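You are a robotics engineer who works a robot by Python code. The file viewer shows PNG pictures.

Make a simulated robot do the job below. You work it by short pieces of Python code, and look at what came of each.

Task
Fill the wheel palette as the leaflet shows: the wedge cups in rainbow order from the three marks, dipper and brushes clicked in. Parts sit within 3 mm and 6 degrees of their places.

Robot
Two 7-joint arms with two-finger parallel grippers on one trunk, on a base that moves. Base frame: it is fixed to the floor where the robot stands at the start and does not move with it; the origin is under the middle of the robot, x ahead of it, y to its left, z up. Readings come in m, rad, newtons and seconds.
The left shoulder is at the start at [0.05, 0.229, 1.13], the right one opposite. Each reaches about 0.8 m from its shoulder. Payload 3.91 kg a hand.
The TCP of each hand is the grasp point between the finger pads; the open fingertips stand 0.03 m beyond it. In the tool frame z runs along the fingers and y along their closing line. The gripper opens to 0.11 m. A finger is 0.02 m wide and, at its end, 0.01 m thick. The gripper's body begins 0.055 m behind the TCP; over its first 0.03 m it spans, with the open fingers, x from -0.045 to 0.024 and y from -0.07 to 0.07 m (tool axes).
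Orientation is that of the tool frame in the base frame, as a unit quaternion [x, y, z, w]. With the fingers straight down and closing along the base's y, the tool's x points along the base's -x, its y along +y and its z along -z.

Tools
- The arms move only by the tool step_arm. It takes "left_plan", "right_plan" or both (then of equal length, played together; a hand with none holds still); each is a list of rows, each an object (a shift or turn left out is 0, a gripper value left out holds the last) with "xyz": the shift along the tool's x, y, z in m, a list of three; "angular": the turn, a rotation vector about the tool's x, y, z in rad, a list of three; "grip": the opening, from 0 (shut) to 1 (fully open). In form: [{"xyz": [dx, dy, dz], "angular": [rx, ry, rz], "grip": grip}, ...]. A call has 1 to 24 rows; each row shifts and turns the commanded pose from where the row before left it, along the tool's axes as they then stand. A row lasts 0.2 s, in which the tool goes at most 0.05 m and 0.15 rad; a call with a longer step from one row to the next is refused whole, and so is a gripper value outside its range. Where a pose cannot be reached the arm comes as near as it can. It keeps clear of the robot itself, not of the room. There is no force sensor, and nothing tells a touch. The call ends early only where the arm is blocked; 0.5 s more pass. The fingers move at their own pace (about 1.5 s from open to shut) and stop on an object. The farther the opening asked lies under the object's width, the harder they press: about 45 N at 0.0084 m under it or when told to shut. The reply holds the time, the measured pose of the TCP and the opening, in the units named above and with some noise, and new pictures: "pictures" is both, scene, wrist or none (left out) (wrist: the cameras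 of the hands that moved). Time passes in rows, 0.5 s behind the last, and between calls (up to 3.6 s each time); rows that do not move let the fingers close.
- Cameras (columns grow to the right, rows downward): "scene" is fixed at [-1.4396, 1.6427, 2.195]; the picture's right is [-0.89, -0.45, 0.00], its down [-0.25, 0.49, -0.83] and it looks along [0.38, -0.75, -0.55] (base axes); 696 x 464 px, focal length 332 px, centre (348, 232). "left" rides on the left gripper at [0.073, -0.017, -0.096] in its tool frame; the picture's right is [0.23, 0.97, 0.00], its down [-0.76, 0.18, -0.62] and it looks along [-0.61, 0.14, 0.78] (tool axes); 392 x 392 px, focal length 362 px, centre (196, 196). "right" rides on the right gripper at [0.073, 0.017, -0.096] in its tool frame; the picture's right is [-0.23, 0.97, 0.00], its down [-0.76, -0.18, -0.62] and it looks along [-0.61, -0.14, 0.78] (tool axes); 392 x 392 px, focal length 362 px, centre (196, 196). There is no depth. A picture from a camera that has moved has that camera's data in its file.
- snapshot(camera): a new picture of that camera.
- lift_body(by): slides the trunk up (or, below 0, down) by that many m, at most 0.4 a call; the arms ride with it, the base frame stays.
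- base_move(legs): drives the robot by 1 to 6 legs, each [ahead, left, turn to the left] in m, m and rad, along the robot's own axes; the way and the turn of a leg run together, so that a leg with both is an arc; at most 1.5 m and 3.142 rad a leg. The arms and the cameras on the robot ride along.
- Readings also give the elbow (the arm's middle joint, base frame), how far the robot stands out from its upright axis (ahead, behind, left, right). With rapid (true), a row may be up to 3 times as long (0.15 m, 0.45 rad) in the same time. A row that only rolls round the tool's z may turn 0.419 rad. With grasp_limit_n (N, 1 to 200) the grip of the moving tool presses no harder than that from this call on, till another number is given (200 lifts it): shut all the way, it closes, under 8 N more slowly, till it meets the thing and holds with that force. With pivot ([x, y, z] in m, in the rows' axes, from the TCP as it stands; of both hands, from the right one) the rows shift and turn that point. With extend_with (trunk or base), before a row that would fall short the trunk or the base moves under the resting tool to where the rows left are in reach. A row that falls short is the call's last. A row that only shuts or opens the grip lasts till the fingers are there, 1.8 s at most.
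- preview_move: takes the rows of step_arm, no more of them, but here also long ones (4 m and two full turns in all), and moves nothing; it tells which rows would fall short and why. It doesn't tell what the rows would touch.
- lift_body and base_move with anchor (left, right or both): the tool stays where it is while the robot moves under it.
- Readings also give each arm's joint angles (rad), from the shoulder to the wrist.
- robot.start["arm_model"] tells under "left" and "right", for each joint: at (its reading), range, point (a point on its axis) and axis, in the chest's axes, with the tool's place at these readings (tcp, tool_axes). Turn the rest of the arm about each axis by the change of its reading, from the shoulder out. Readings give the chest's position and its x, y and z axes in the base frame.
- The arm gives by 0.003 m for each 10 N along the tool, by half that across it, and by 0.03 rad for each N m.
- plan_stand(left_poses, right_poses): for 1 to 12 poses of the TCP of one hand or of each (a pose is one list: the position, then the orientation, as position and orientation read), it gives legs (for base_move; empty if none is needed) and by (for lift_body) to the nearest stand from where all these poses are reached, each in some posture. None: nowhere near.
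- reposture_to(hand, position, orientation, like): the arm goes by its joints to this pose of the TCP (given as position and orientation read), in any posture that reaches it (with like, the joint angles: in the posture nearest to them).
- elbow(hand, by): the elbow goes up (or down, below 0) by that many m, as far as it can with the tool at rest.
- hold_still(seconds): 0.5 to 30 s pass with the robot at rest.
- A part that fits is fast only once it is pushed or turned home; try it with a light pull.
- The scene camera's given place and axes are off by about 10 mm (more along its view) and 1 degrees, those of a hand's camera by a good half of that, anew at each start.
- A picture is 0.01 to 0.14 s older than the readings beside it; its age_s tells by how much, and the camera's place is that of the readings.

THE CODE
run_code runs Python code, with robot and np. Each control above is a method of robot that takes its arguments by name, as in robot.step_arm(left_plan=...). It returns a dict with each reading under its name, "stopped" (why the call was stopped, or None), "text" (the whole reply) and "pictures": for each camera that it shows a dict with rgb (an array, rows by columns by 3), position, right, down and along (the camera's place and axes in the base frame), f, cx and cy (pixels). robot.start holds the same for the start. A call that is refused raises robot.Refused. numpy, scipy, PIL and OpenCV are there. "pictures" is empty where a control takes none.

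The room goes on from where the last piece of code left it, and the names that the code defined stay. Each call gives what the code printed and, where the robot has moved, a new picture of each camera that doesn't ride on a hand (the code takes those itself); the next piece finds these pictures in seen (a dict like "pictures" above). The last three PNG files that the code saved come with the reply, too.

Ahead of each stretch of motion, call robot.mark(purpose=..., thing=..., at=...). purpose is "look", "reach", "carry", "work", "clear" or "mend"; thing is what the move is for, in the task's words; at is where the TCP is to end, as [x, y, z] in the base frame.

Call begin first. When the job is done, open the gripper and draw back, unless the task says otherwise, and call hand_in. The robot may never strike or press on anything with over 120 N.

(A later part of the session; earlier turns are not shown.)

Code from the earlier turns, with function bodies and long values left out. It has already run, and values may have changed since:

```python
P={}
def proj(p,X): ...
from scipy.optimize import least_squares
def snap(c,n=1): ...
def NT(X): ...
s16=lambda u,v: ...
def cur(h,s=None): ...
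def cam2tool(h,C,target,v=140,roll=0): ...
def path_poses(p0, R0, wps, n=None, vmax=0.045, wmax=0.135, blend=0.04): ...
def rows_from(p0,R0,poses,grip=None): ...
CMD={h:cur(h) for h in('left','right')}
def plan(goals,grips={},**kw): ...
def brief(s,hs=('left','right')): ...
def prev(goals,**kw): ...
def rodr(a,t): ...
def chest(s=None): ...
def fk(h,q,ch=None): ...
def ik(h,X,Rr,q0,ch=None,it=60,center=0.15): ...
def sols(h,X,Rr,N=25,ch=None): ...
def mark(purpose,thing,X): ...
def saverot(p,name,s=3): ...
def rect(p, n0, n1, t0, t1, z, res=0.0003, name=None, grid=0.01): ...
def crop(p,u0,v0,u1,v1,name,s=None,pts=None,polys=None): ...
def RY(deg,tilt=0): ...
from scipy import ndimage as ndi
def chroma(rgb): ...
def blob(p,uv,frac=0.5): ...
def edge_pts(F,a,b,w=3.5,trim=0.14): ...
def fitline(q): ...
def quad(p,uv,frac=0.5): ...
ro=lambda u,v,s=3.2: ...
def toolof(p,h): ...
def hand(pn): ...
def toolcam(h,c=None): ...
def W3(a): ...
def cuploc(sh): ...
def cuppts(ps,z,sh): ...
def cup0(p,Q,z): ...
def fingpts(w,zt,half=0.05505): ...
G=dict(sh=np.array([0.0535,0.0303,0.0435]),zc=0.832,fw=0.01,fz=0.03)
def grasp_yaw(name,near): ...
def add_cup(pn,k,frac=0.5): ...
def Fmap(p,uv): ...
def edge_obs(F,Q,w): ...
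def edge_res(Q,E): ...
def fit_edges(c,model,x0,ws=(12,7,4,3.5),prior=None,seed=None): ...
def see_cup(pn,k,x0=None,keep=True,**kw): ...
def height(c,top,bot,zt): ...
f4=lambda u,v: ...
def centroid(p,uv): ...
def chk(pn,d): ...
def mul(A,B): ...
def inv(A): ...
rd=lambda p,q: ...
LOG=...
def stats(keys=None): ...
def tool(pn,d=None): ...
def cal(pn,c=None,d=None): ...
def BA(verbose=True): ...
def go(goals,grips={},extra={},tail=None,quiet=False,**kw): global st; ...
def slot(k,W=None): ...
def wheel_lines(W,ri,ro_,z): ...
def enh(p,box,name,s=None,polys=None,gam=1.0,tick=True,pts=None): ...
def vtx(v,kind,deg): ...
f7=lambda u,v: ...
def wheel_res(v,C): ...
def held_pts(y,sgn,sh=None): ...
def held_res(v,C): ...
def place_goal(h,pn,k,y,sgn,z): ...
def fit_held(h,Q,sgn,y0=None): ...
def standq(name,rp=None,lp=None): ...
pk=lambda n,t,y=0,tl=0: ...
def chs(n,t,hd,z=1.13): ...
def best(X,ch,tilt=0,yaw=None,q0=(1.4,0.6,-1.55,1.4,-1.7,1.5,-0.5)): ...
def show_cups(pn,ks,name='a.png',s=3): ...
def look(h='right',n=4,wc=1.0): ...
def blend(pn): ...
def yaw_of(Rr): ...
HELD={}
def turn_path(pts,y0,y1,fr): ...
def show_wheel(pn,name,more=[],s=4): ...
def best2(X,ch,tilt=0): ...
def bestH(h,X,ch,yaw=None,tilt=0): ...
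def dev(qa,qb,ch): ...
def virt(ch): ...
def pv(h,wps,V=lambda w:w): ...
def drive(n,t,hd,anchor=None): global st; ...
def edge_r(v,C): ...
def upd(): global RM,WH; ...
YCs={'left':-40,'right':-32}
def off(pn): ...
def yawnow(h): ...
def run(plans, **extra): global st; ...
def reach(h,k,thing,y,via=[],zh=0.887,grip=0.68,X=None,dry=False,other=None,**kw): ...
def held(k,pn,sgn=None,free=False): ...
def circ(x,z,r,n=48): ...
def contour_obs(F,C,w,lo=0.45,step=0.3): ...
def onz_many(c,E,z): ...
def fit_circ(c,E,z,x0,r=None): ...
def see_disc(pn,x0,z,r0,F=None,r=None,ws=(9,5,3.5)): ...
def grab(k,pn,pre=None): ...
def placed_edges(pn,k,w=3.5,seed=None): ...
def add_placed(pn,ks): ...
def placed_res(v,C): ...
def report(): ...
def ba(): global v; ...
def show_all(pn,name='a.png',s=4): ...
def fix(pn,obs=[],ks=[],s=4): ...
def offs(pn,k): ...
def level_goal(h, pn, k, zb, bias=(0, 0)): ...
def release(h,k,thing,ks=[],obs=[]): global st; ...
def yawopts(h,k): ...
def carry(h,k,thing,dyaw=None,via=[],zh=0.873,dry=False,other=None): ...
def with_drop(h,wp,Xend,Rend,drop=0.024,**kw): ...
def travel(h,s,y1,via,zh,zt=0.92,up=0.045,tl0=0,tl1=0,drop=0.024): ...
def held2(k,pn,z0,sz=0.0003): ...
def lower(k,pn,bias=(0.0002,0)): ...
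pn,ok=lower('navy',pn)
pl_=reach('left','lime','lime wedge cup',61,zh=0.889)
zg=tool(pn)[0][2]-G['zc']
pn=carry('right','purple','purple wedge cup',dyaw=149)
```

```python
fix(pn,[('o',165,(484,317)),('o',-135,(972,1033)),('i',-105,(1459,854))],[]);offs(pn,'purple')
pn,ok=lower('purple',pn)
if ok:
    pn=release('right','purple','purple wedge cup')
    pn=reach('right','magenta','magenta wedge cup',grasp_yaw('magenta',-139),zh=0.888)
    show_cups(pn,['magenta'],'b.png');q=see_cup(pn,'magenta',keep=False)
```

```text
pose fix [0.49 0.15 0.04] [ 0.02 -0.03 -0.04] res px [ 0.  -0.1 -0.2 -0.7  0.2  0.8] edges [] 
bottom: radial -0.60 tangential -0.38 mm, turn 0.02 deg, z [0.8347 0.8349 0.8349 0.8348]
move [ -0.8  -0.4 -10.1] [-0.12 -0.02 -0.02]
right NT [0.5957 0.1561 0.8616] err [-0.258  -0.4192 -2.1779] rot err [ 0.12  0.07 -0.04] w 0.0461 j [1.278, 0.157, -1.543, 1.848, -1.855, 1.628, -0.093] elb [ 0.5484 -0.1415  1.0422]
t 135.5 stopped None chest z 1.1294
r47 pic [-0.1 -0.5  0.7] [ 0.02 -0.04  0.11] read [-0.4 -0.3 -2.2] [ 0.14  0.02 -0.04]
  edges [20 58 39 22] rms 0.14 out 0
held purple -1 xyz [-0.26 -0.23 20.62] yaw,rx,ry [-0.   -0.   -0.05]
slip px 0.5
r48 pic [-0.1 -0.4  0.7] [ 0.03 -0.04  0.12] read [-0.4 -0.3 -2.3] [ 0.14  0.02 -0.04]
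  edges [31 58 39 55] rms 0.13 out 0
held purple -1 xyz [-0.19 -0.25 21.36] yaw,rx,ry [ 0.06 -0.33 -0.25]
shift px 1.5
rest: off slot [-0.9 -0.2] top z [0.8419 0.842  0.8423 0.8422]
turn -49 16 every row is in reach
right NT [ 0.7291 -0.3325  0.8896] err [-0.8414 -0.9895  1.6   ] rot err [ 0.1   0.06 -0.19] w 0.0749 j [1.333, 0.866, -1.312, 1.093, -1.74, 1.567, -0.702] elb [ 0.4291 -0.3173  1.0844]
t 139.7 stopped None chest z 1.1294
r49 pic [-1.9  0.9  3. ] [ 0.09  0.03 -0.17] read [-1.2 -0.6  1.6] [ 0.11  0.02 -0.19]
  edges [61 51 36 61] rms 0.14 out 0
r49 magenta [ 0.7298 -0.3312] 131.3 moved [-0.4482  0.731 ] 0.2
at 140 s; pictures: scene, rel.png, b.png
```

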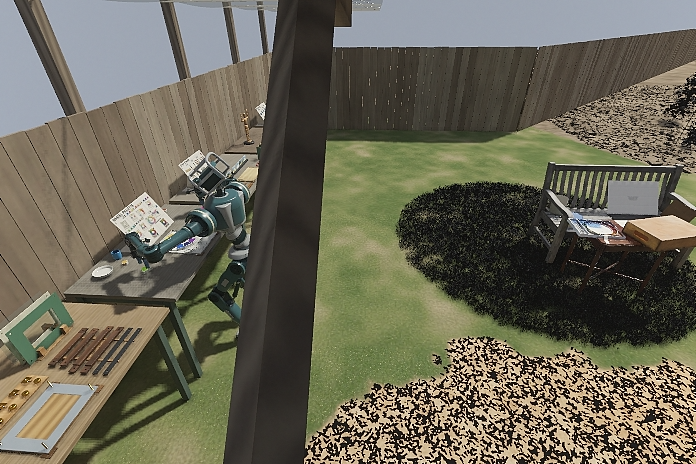

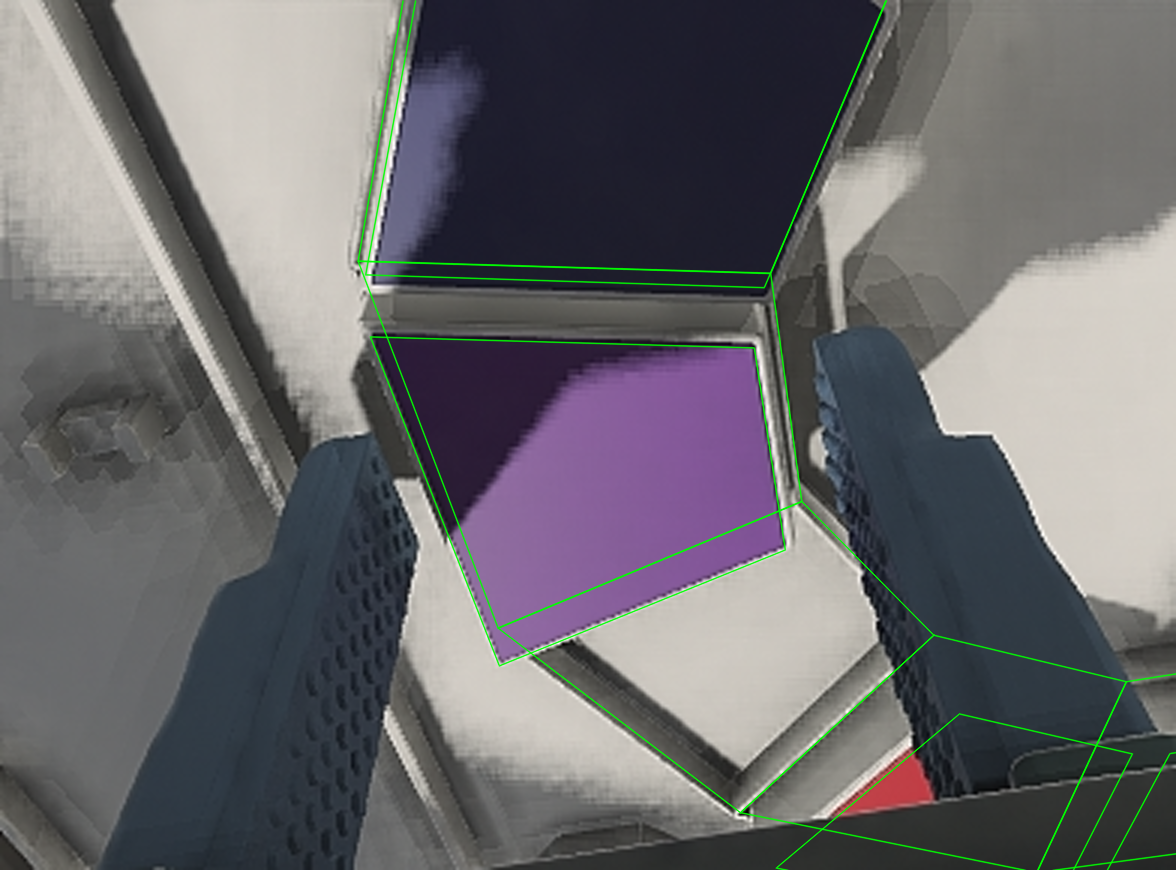

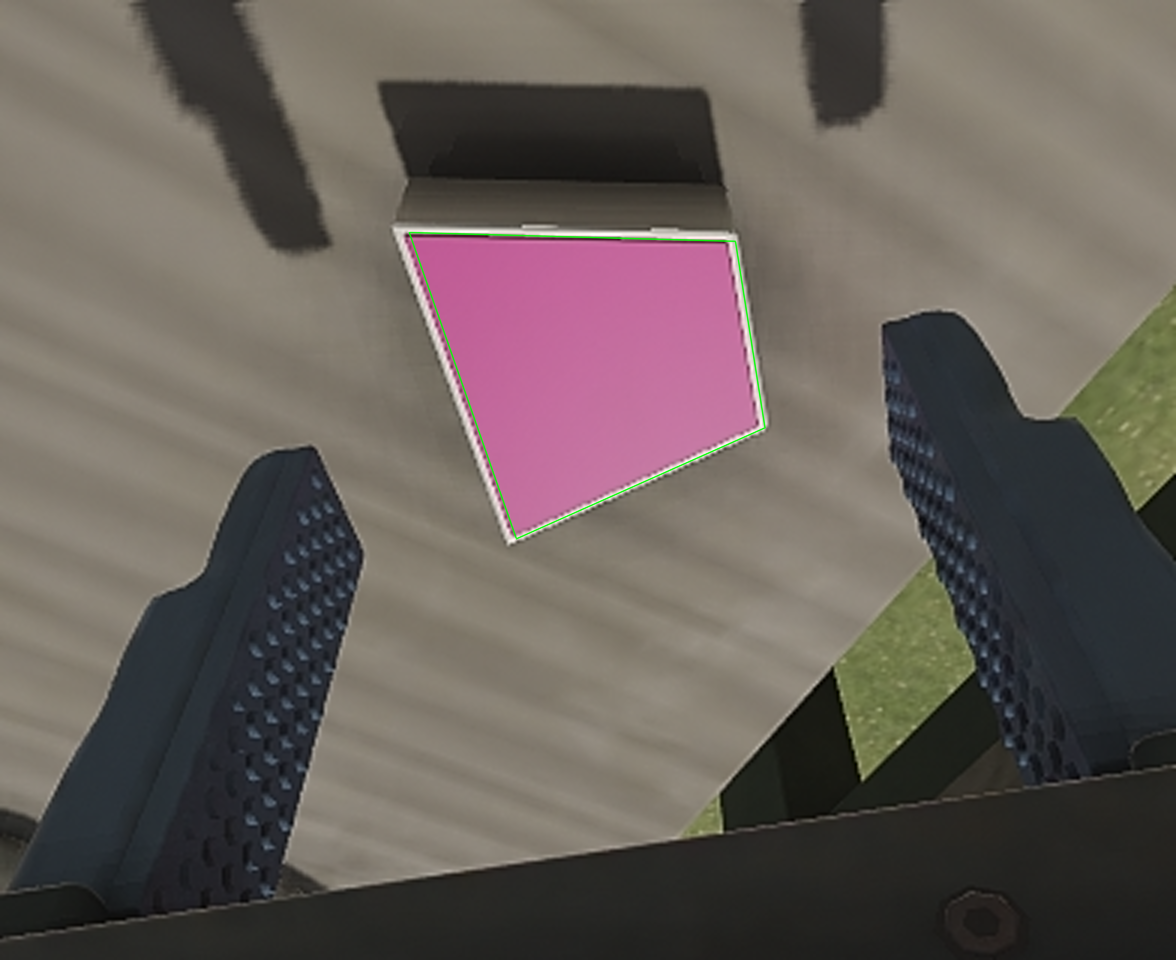

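```python
pn=grab('magenta',pn);zg=tool(pn)[0][2]-G['zc'];print('zg',zg)
pn=carry('right','magenta','magenta wedge cup')
```

```text
right NT [ 0.7296 -0.332   0.8597] err [ 0.0546 -0.7903  0.2   ] rot err [ 0.1   0.06 -0.01] w 0.0463 j [1.283, 0.848, -1.321, 1.061, -1.751, 1.506, -0.723] elb [ 0.4306 -0.3131  1.0712]
t 142.5 stopped None chest z 1.1294
r50 pic [-0.3 -0.8  0.2] [-0.    0.02  0.  ] read [-0.3 -0.7  0.2] [ 0.11  0.02 -0.01]
  edges [67 58 39 72] rms 0.15 out 0
held magenta -1 xyz [ 0.31 -0.12 20.75] yaw,rx,ry [-0.03 -0.01 -0.01]
zg 0.02062012960191817
turn 79 16 every row is in reach
right NT [0.6093 0.1107 0.8738] err [ 0.3087 -0.1054 -0.1498] rot err [-0.11 -0.33  0.34] w 0.0459 j [1.297, 0.291, -1.515, 1.901, -1.831, 1.634, -0.703] elb [ 0.5393 -0.1808  1.0502]
t 146.1 stopped None chest z 1.1298
r51 pic [-0.8 -0.4  1. ] [-0.18 -0.24  0.3 ] read [ 0.2 -0.2 -0.1] [-0.23 -0.26  0.34]
  edges [66 58 31 73] rms 0.18 out 0
held magenta -1 xyz [ 0.44 -0.02 20.72] yaw,rx,ry [0.   0.56 0.81]
at 146 s; pictures: scene, a.png, b.png
```

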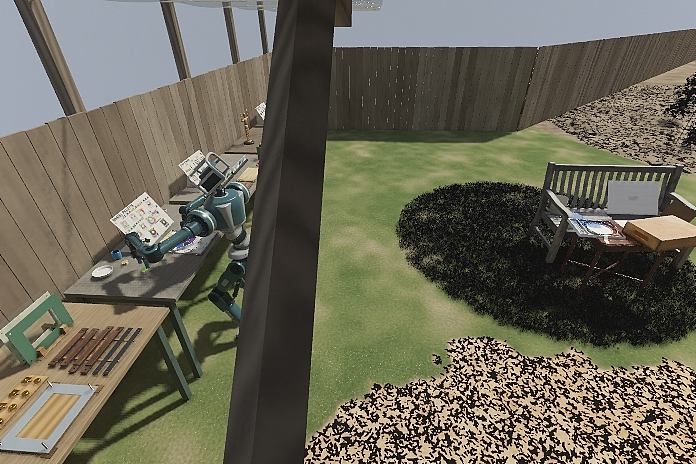

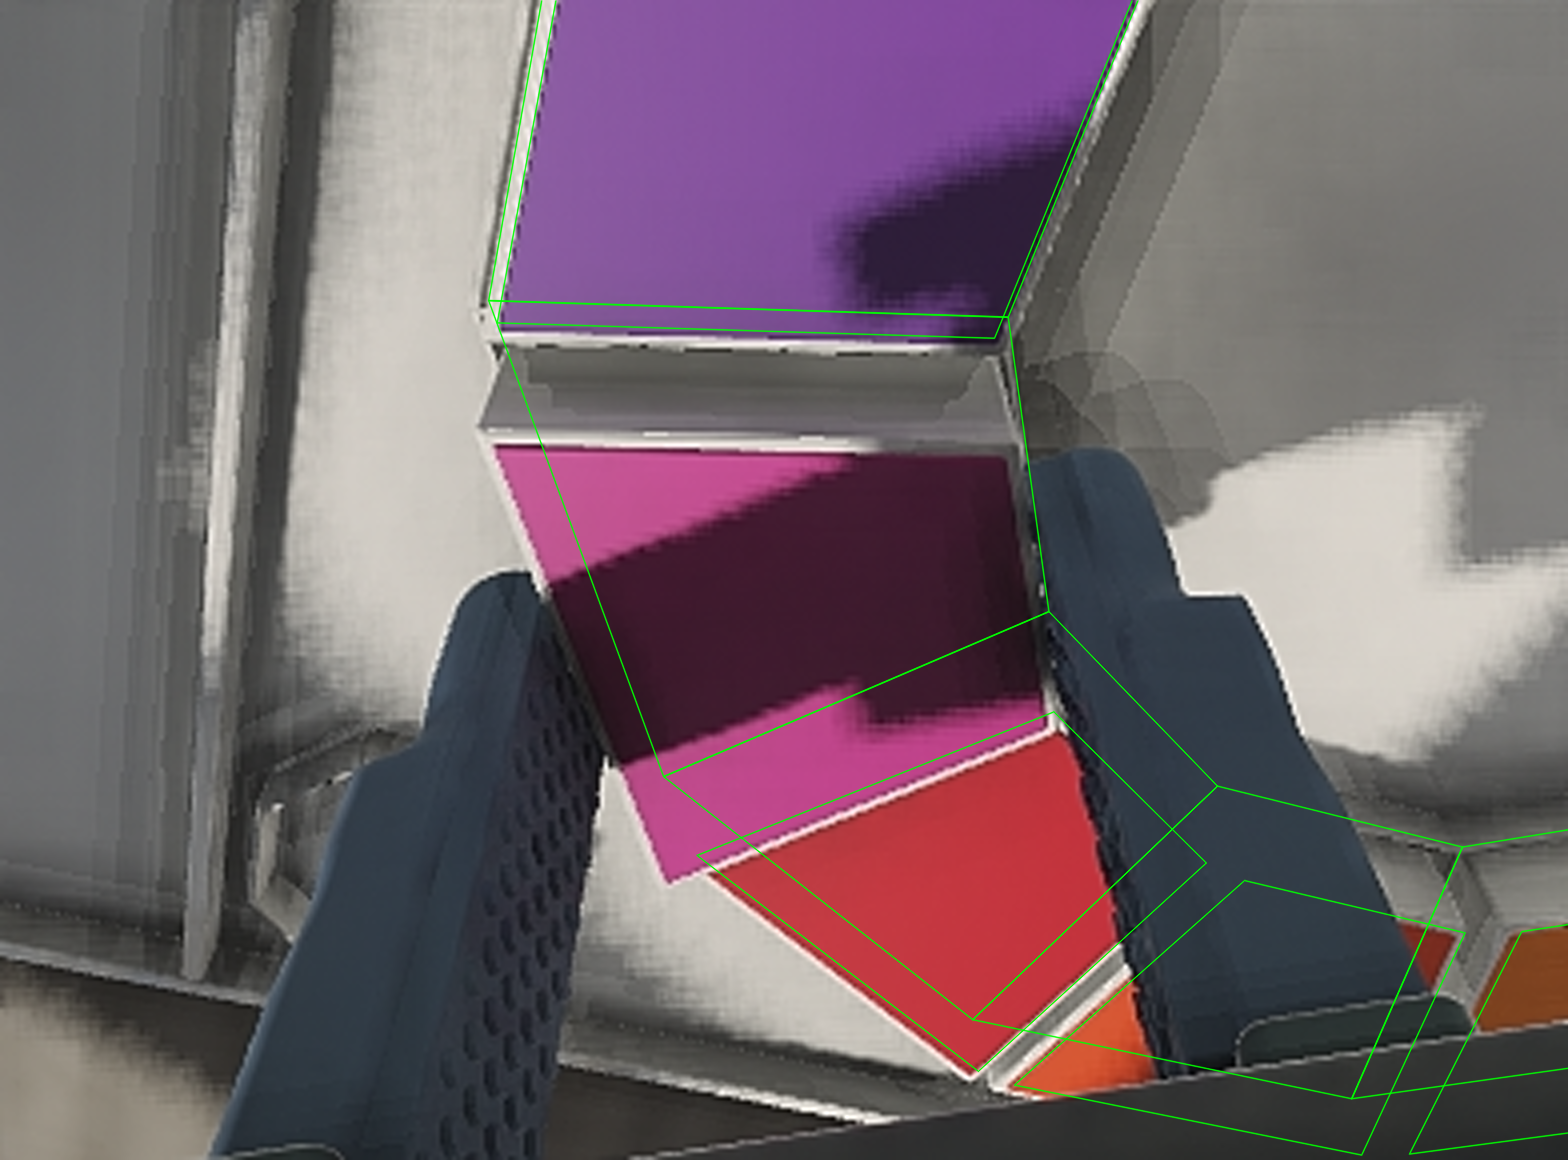

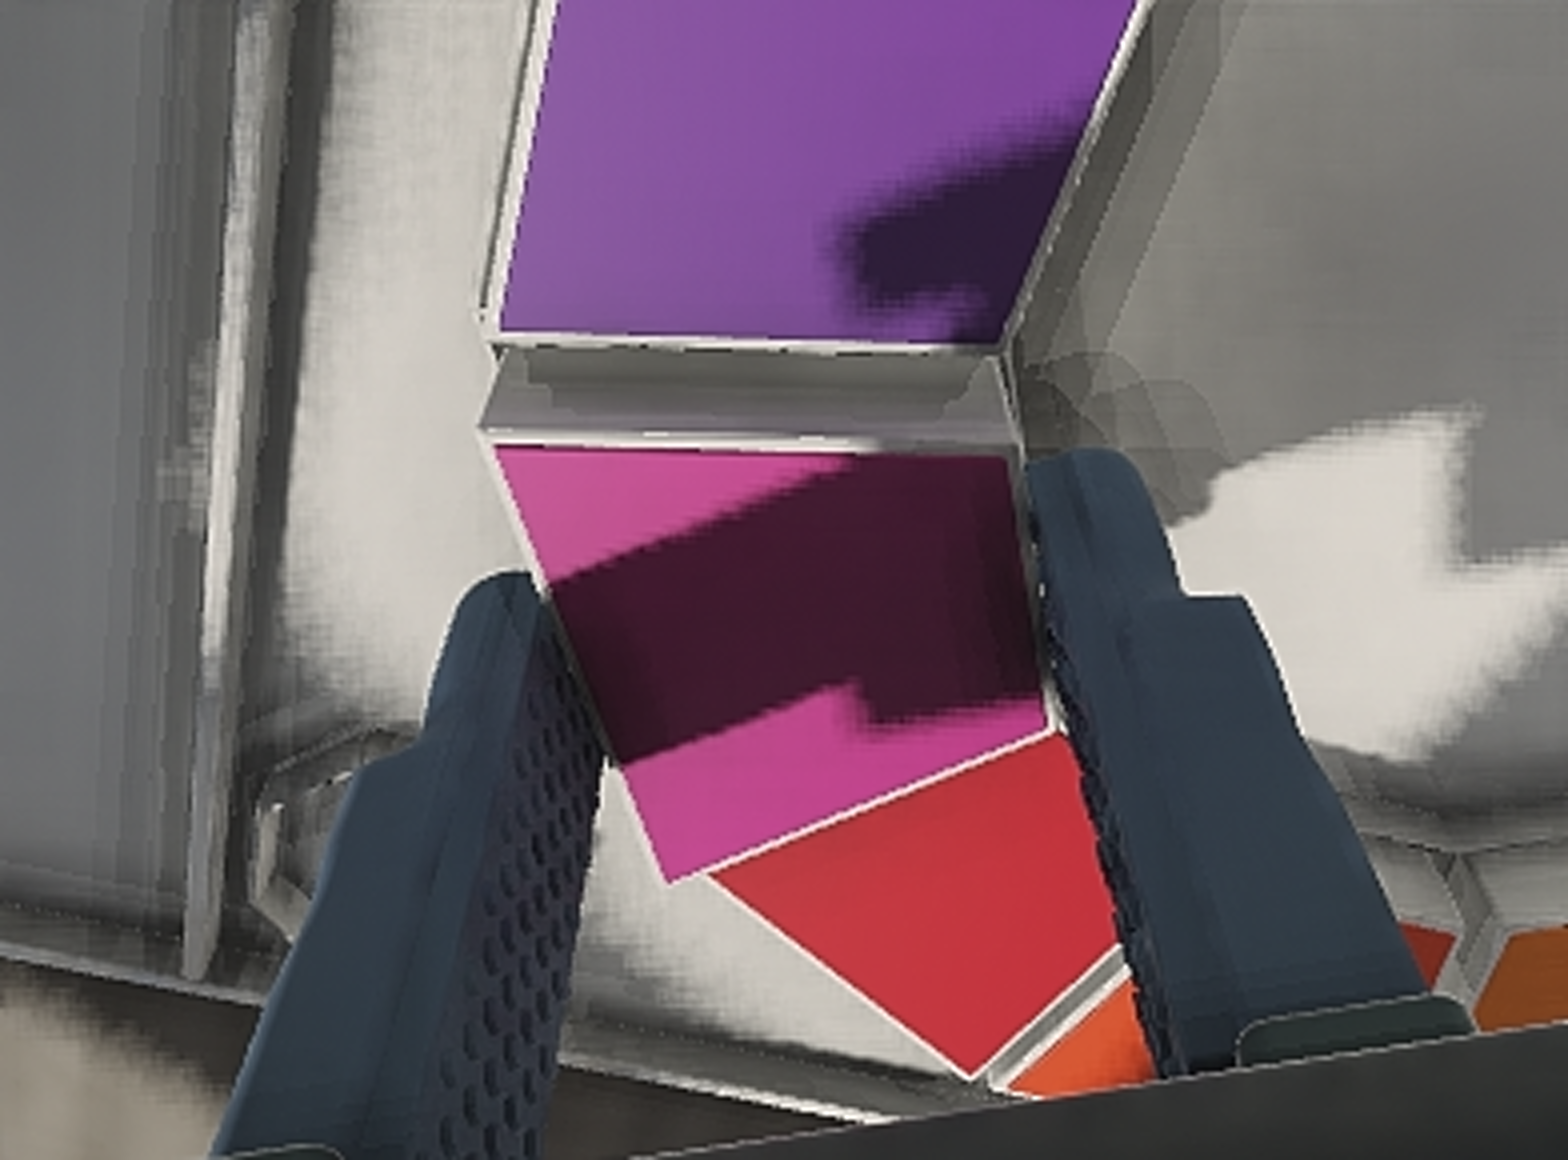

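```python
fix(pn,[('o',-165,(483,314)),('i',-75,(1456,850))],[('red',(950,900)),('verm',(1090,1060))]);offs(pn,'magenta')
pn,ok=lower('magenta',pn)
if ok:
    pn=release('right','magenta','magenta wedge cup',[('red',(950,950))])
    pn=reach('right','green','green wedge cup',grasp_yaw('green',-7),zh=0.888,grip=0.62,via=[(0.60,-0.12)])
    show_cups(pn,['green','cyan'],'b.png');q=see_cup(pn,'green',keep=False)
```

```text
pose fix [0.44 1.47 0.32] [ 0.   -0.03 -0.03] res px [-0.3 -0.4 -0.9  0.5] edges [('red', 12), ('verm', 6)] 0.18
bottom: radial -0.88 tangential -0.97 mm, turn 0.23 deg, z [0.8354 0.8353 0.8352 0.8353]
move [ -0.4  -1.4 -10.6] [ 0.07  0.27 -0.23]
right NT [0.6082 0.1085 0.8635] err [ 0.0469 -0.7477 -0.1131] rot err [ 0.   -0.03 -0.19] w 0.0459 j [1.279, 0.3, -1.527, 1.895, -1.847, 1.616, -0.707] elb [ 0.5344 -0.1806  1.0416]
t 147.1 stopped None chest z 1.1299
r52 pic [-1.4  0.3  1.4] [-0.08  0.08 -0.1 ] read [-0.2 -0.7 -0.1] [-0.01 -0.02 -0.19]
  edges [67 58 39 73] rms 0.15 out 0
held magenta -1 xyz [ 0.45 -0.04 20.5 ] yaw,rx,ry [-0.19  0.02  0.37]
slip px 0.6
r53 pic [ 0.4 -1.  -1.3] [-0.03  0.08 -0.13] read [ 0.6 -1.  -3.1] [-0.09  0.05 -0.19]
pose fix [-0.04 -0.12 -1.15] [0.   0.01 0.01] res px [] edges [('red', 24)] 0.14
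  edges [68 59 40 74] rms 0.14 out 0
held magenta -1 xyz [ 1.78  0.64 18.15] yaw,rx,ry [-0.14  0.42  0.19]
shift px 2.2
rest: off slot [-0.6 -0.5] top z [0.8437 0.8435 0.8432 0.8433]
turn 53 15 every row is in reach
right NT [ 0.5311 -0.3387  0.8851] err [-1.0755 -1.3364 -2.9   ] rot err [-0.23 -0.03 -0.39] w 0.068 j [1.22, 1.532, -1.398, 1.881, -1.642, 1.405, -2.854] elb [ 0.2365 -0.3626  1.1254]
t 151.1 stopped None chest z 1.1348
r54 pic [-2.2  0.9 -1.5] [-0.21 -0.02 -0.44] read [-1.5 -0.8 -2.9] [-0.22  0.06 -0.39]
  edges [64 62 28 40] rms 0.21 out 0
r54 green [ 0.5305 -0.3361] 83.0 moved [-2.1453  1.8088] -0.0
at 151 s; pictures: scene, rel.png, b.png
```

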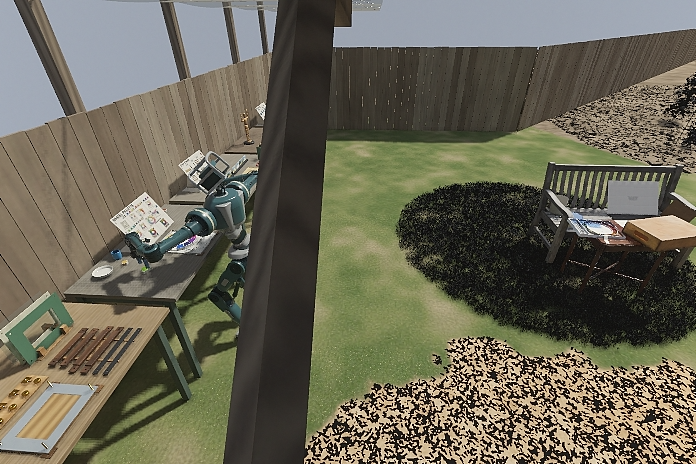

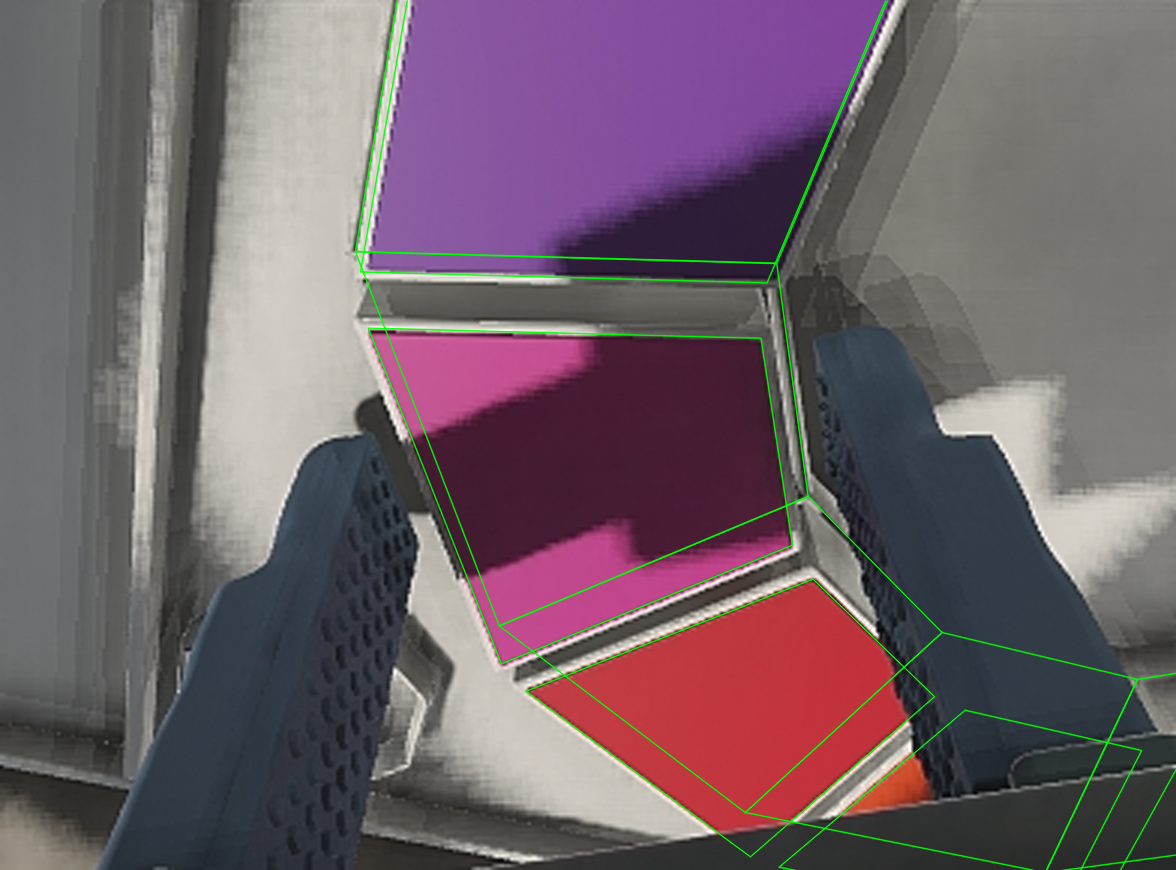

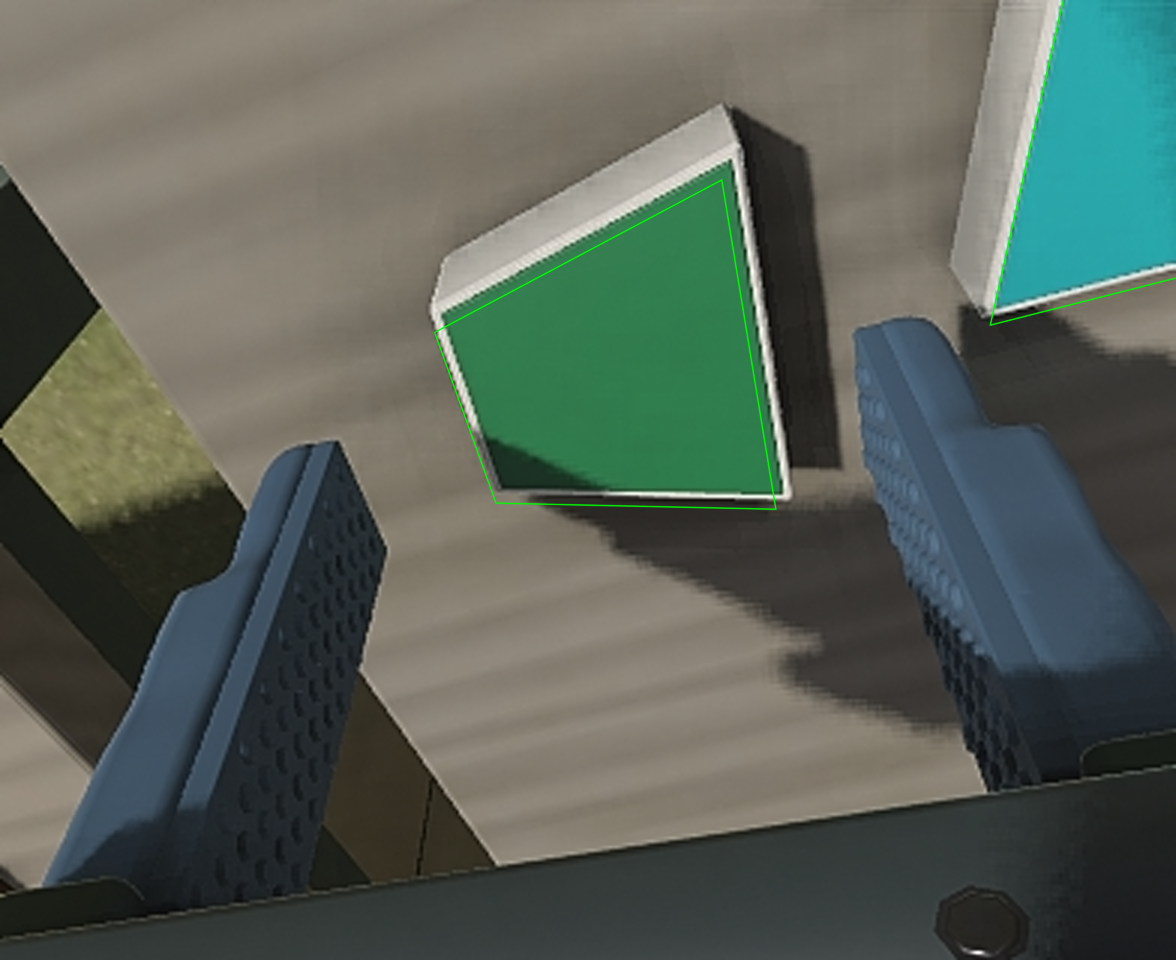

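```python
q=see_cup(pn,'cyan',keep=False,seed=(375,40))
pn=grab('green',pn);zg=tool(pn)[0][2]-G['zc'];print('zg',zg)
pn=carry('right','green','green wedge cup',via=[(0.62,-0.1)])
```

```text
edges [61 34  0  0] rms 0.04 out 0
r54 cyan [ 0.521  -0.2532] -109.1 moved [-2.3872  0.8673] 0.2
right NT [ 0.5305 -0.3361  0.8598] err [0.0024 0.0251 0.3   ] rot err [0.2  0.26 0.24] w 0.046 j [1.173, 1.515, -1.428, 1.862, -1.663, 1.333, -2.861] elb [ 0.2405 -0.3629  1.1224]
t 153.5 stopped None chest z 1.1348
r55 pic [-1.3  1.   1.3] [ 0.22 -0.01  0.07] read [0.  0.  0.3] [0.28 0.16 0.24]
  edges [65 70 12  0] rms 0.10 out 0
held green 1 xyz [-0.17 -0.26 22.2 ] yaw,rx,ry [ 0.12 -0.    0.04]
zg 0.020916161448081283
turn -23 19 every row is in reach
right NT [0.7314 0.235  0.877 ] err [-0.6758 -0.5061  1.602 ] rot err [0.24 0.21 0.4 ] w 0.046 j [1.389, -0.248, -1.529, 1.018, -1.765, 1.548, -1.559] elb [ 0.5664 -0.0198  1.0757]
t 157.7 stopped None chest z 1.1302
r56 pic [-2.   1.3  3.2] [0.25 0.01 0.34] read [-0.8 -0.2  1.6] [0.31 0.1  0.4 ]
  edges [36 70  9  0] rms 0.08 out 0
held green 1 xyz [-0.18 -0.26 22.09] yaw,rx,ry [ 0.06 -0.    0.04]
at 158 s; pictures: scene, a.png, b.png
```

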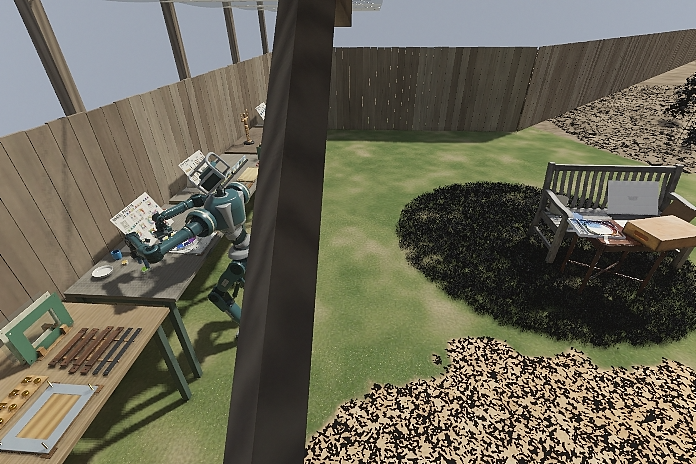

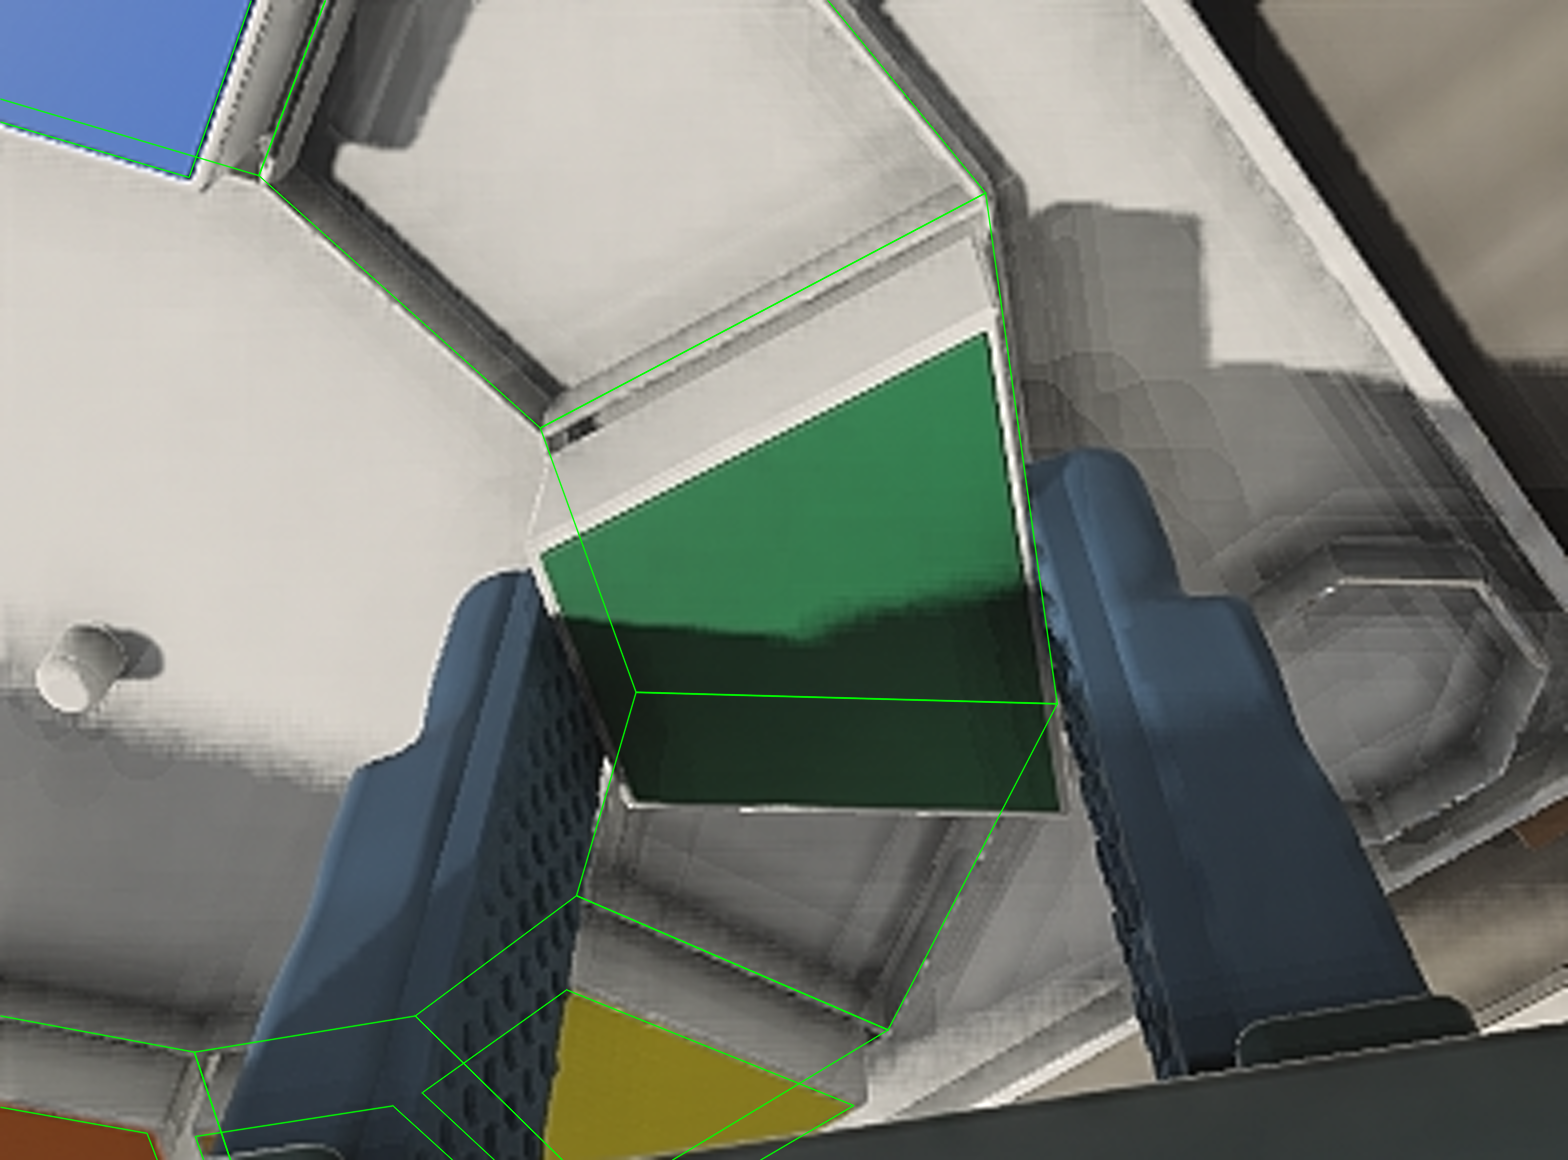

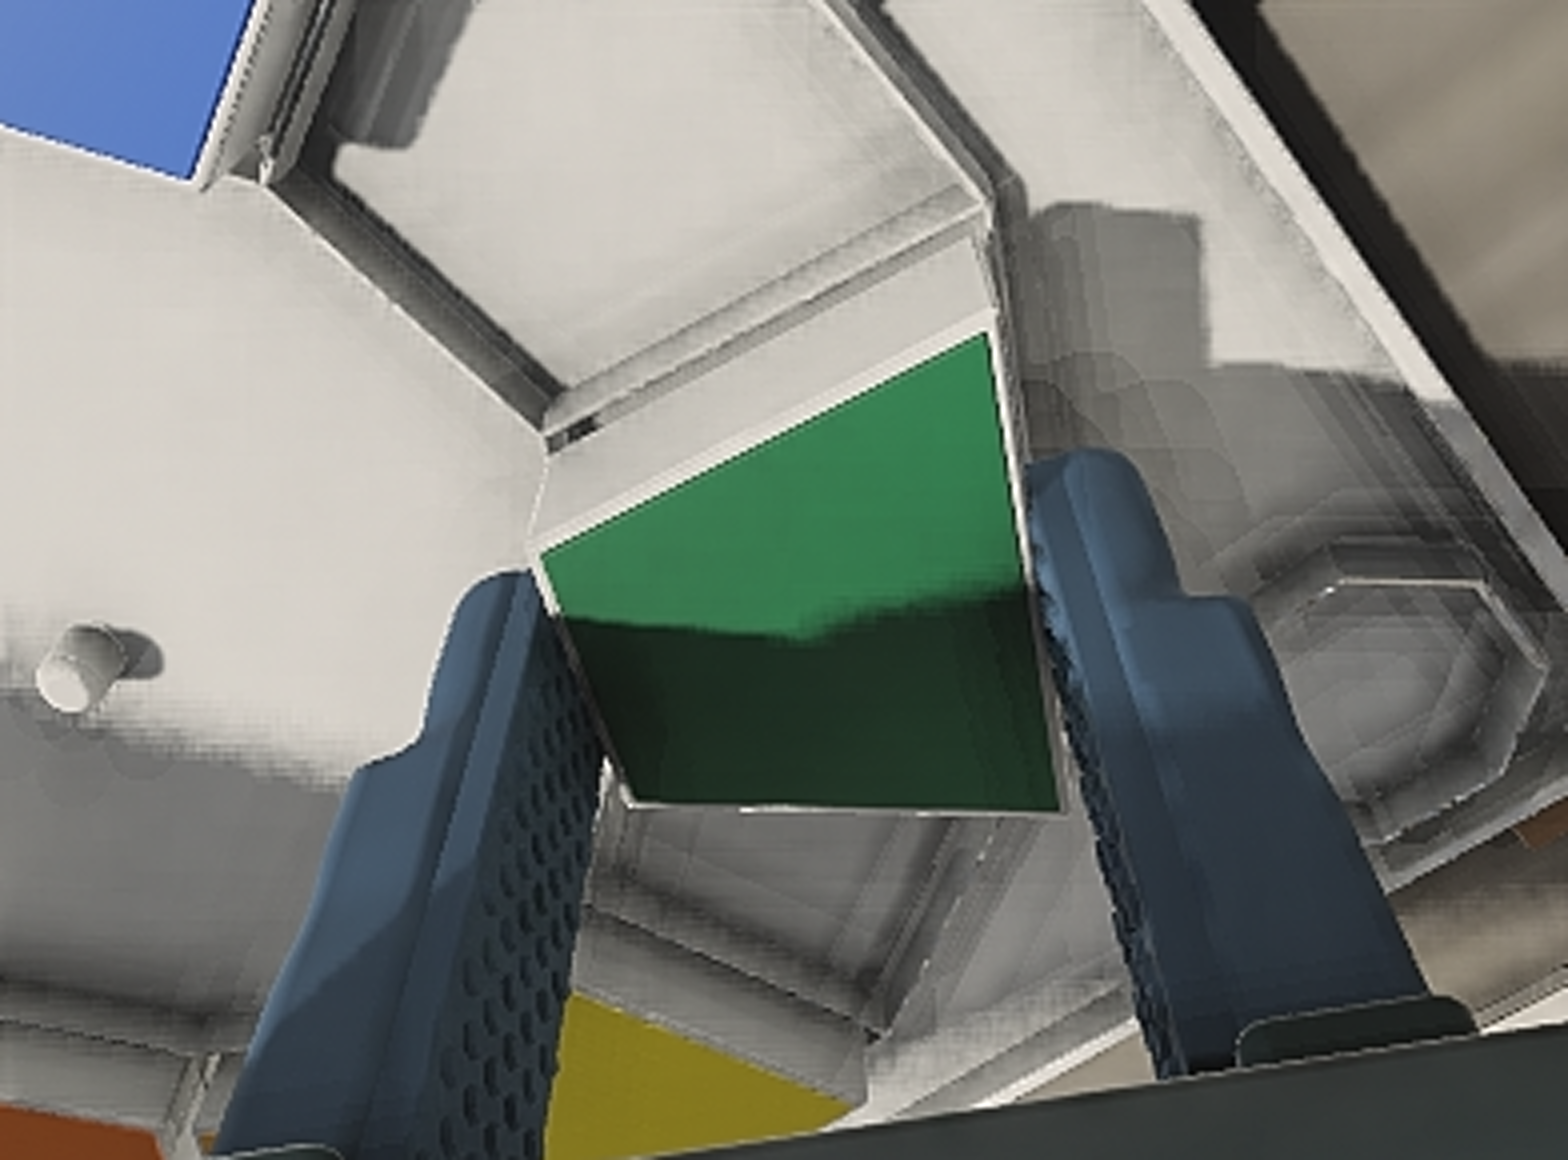

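```python
def held_manual(h,k,pts,z0,s=4):
    pts=np.array(pts)/s;Q0=HELD[k]['Q'];Q=np.array([pts[np.argmin(np.linalg.norm(pts-q,axis=1))] for q in Q0]);sg=HELD[k]['sgn']
    o=least_squares(lambda y:np.r_[(proj(toolcam(h),held_pts(y,sg))-Q).ravel()/0.4,y[1]/0.0002,(y[2]-z0)/0.0006,y[3]/0.002,y[4]/0.001,y[5]/0.003],HELD[k]['y'],x_scale=0.001)
    HELD[k]['y']=o.x;print('manual',(o.x[:3]*1000).round(2),np.degrees(o.x[3:]).round(2),(o.fun[:8]*0.4).round(1))
held_manual('right','green',[(541,554),(987,332),(1058,809),(637,802)],zg)
fix(pn,[('i',105,(265,182)),('i',75,(544,436)),('o',75,(990,203))],[('yellow',(640,1080))]);offs(pn,'green')
def edge_obs(F,Q,w):
    out=[]
    for i in range(4):
        a,b=Q[i],Q[(i+1)%4]
        d=b-a;Ln=np.linalg.norm(d);d=d/Ln;nn=np.array([d[1],-d[0]])
        if nn@(Q.mean(0)-a)>0:nn=-nn
        ss=np.arange(-w,w+.01,0.25)
        for s in np.arange(max(2.5,.08*Ln),Ln-max(2.5,.08*Ln),1.5):
            q=a+s*d+ss[:,None]*nn
            if q.min()<1 or q.max()>391:continue
            f=ndi.map_coordinates(F,[q[:,1]-.5,q[:,0]-.5],order=1)
            f0,f1=f[:5].mean(),f[-5:].mean()
            if f0<0.22 or f0-f1<max(0.18,0.4*min(f0,0.75)):continue
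            g=(f-f1)/(f0-f1);k=np.where((g[:-1]>=.5)&(g[1:]<.5))[0]
            if len(k)!=1:continue
            k=k[0];out.append([i,*(a+s*d+(ss[k]+0.25*(g[k]-.5)/(g[k]-g[k+1]))*nn)])
    return np.array(out)
pn,ok=lower('green',pn)
if ok:
    pn=release('right','green','green wedge cup',[('yellow',(600,1130))])
    pn=reach('right','cyan','cyan wedge cup',grasp_yaw('cyan',-19),zh=0.888,via=[(0.62,-0.05)])
    show_cups(pn,['cyan'],'b.png');q=see_cup(pn,'cyan',keep=False)
```

```text
manual [ 0.03 -0.09 21.74] [0.03 0.01 0.04] [ 0.5  0.4 -0.1 -0.2 -0.1  0.3 -0.1 -0.4]
pose fix [-0.89  0.35  0.39] [-0.02 -0.03  0.03] res px [ 0.2  0.4  0.3 -0.6 -0.4 -0.5] edges [('yellow', 12)] 0.24
bottom: radial -0.01 tangential 2.21 mm, turn 0.29 deg, z [0.8371 0.8373 0.8371 0.837 ]
move [  2.   -0.8 -12.4] [-0.17 -0.1  -0.29]
right NT [0.7332 0.2337 0.864 ] err [ 0.3755 -0.9307 -0.5583] rot err [ 0.21  0.07 -0.17] w 0.046 j [1.368, -0.251, -1.543, 1.0, -1.775, 1.527, -1.56] elb [ 0.5674 -0.017   1.0708]
t 158.9 stopped None chest z 1.1302
r57 pic [-1.9  0.5  1.4] [ 0.08 -0.03 -0.11] read [-0.  -1.  -0.6] [ 0.22 -0.02 -0.17]
  edges [68 70 14 60] rms 0.16 out 0
held green 1 xyz [-0.1  -0.16 21.81] yaw,rx,ry [-0.11 -0.01 -0.17]
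slip px 0.5
r58 pic [-2.   0.6  1.3] [ 0.06 -0.07 -0.09] read [-0.2 -0.8 -0.6] [ 0.22 -0.02 -0.17]
pose fix [-0.83  0.16 -0.72] [ 0.01  0.   -0.01] res px [] edges [('yellow', 12)] 0.23
  edges [68 70 36 60] rms 0.11 out 0
held green 1 xyz [-0.34 -0.27 21.83] yaw,rx,ry [-0.14 -0.18 -0.2 ]
shift px 0.8
rest: off slot [-0.  -0.4] top z [0.8423 0.8422 0.842  0.8421]
turn 11 16 every row is in reach
right NT [ 0.5175 -0.2521  0.8872] err [-3.7166 -0.4208 -0.8   ] rot err [ 0.    0.   -0.44] w 0.0752 j [1.26, 1.51, -1.435, 2.152, -1.682, 1.436, -2.349] elb [ 0.2426 -0.3666  1.1219]
t 163.0 stopped None chest z 1.1302
r59 pic [-4.3  0.6  0.7] [ 0.02 -0.05 -0.47] read [-3.6  1.  -0.8] [ 0.    0.   -0.44]
  edges [60 51 35 61] rms 0.18 out 0
r59 cyan [ 0.5217 -0.2526] -109.2 moved [0.6761 0.5276] -0.1
at 163 s; pictures: scene, rel.png, b.png
```

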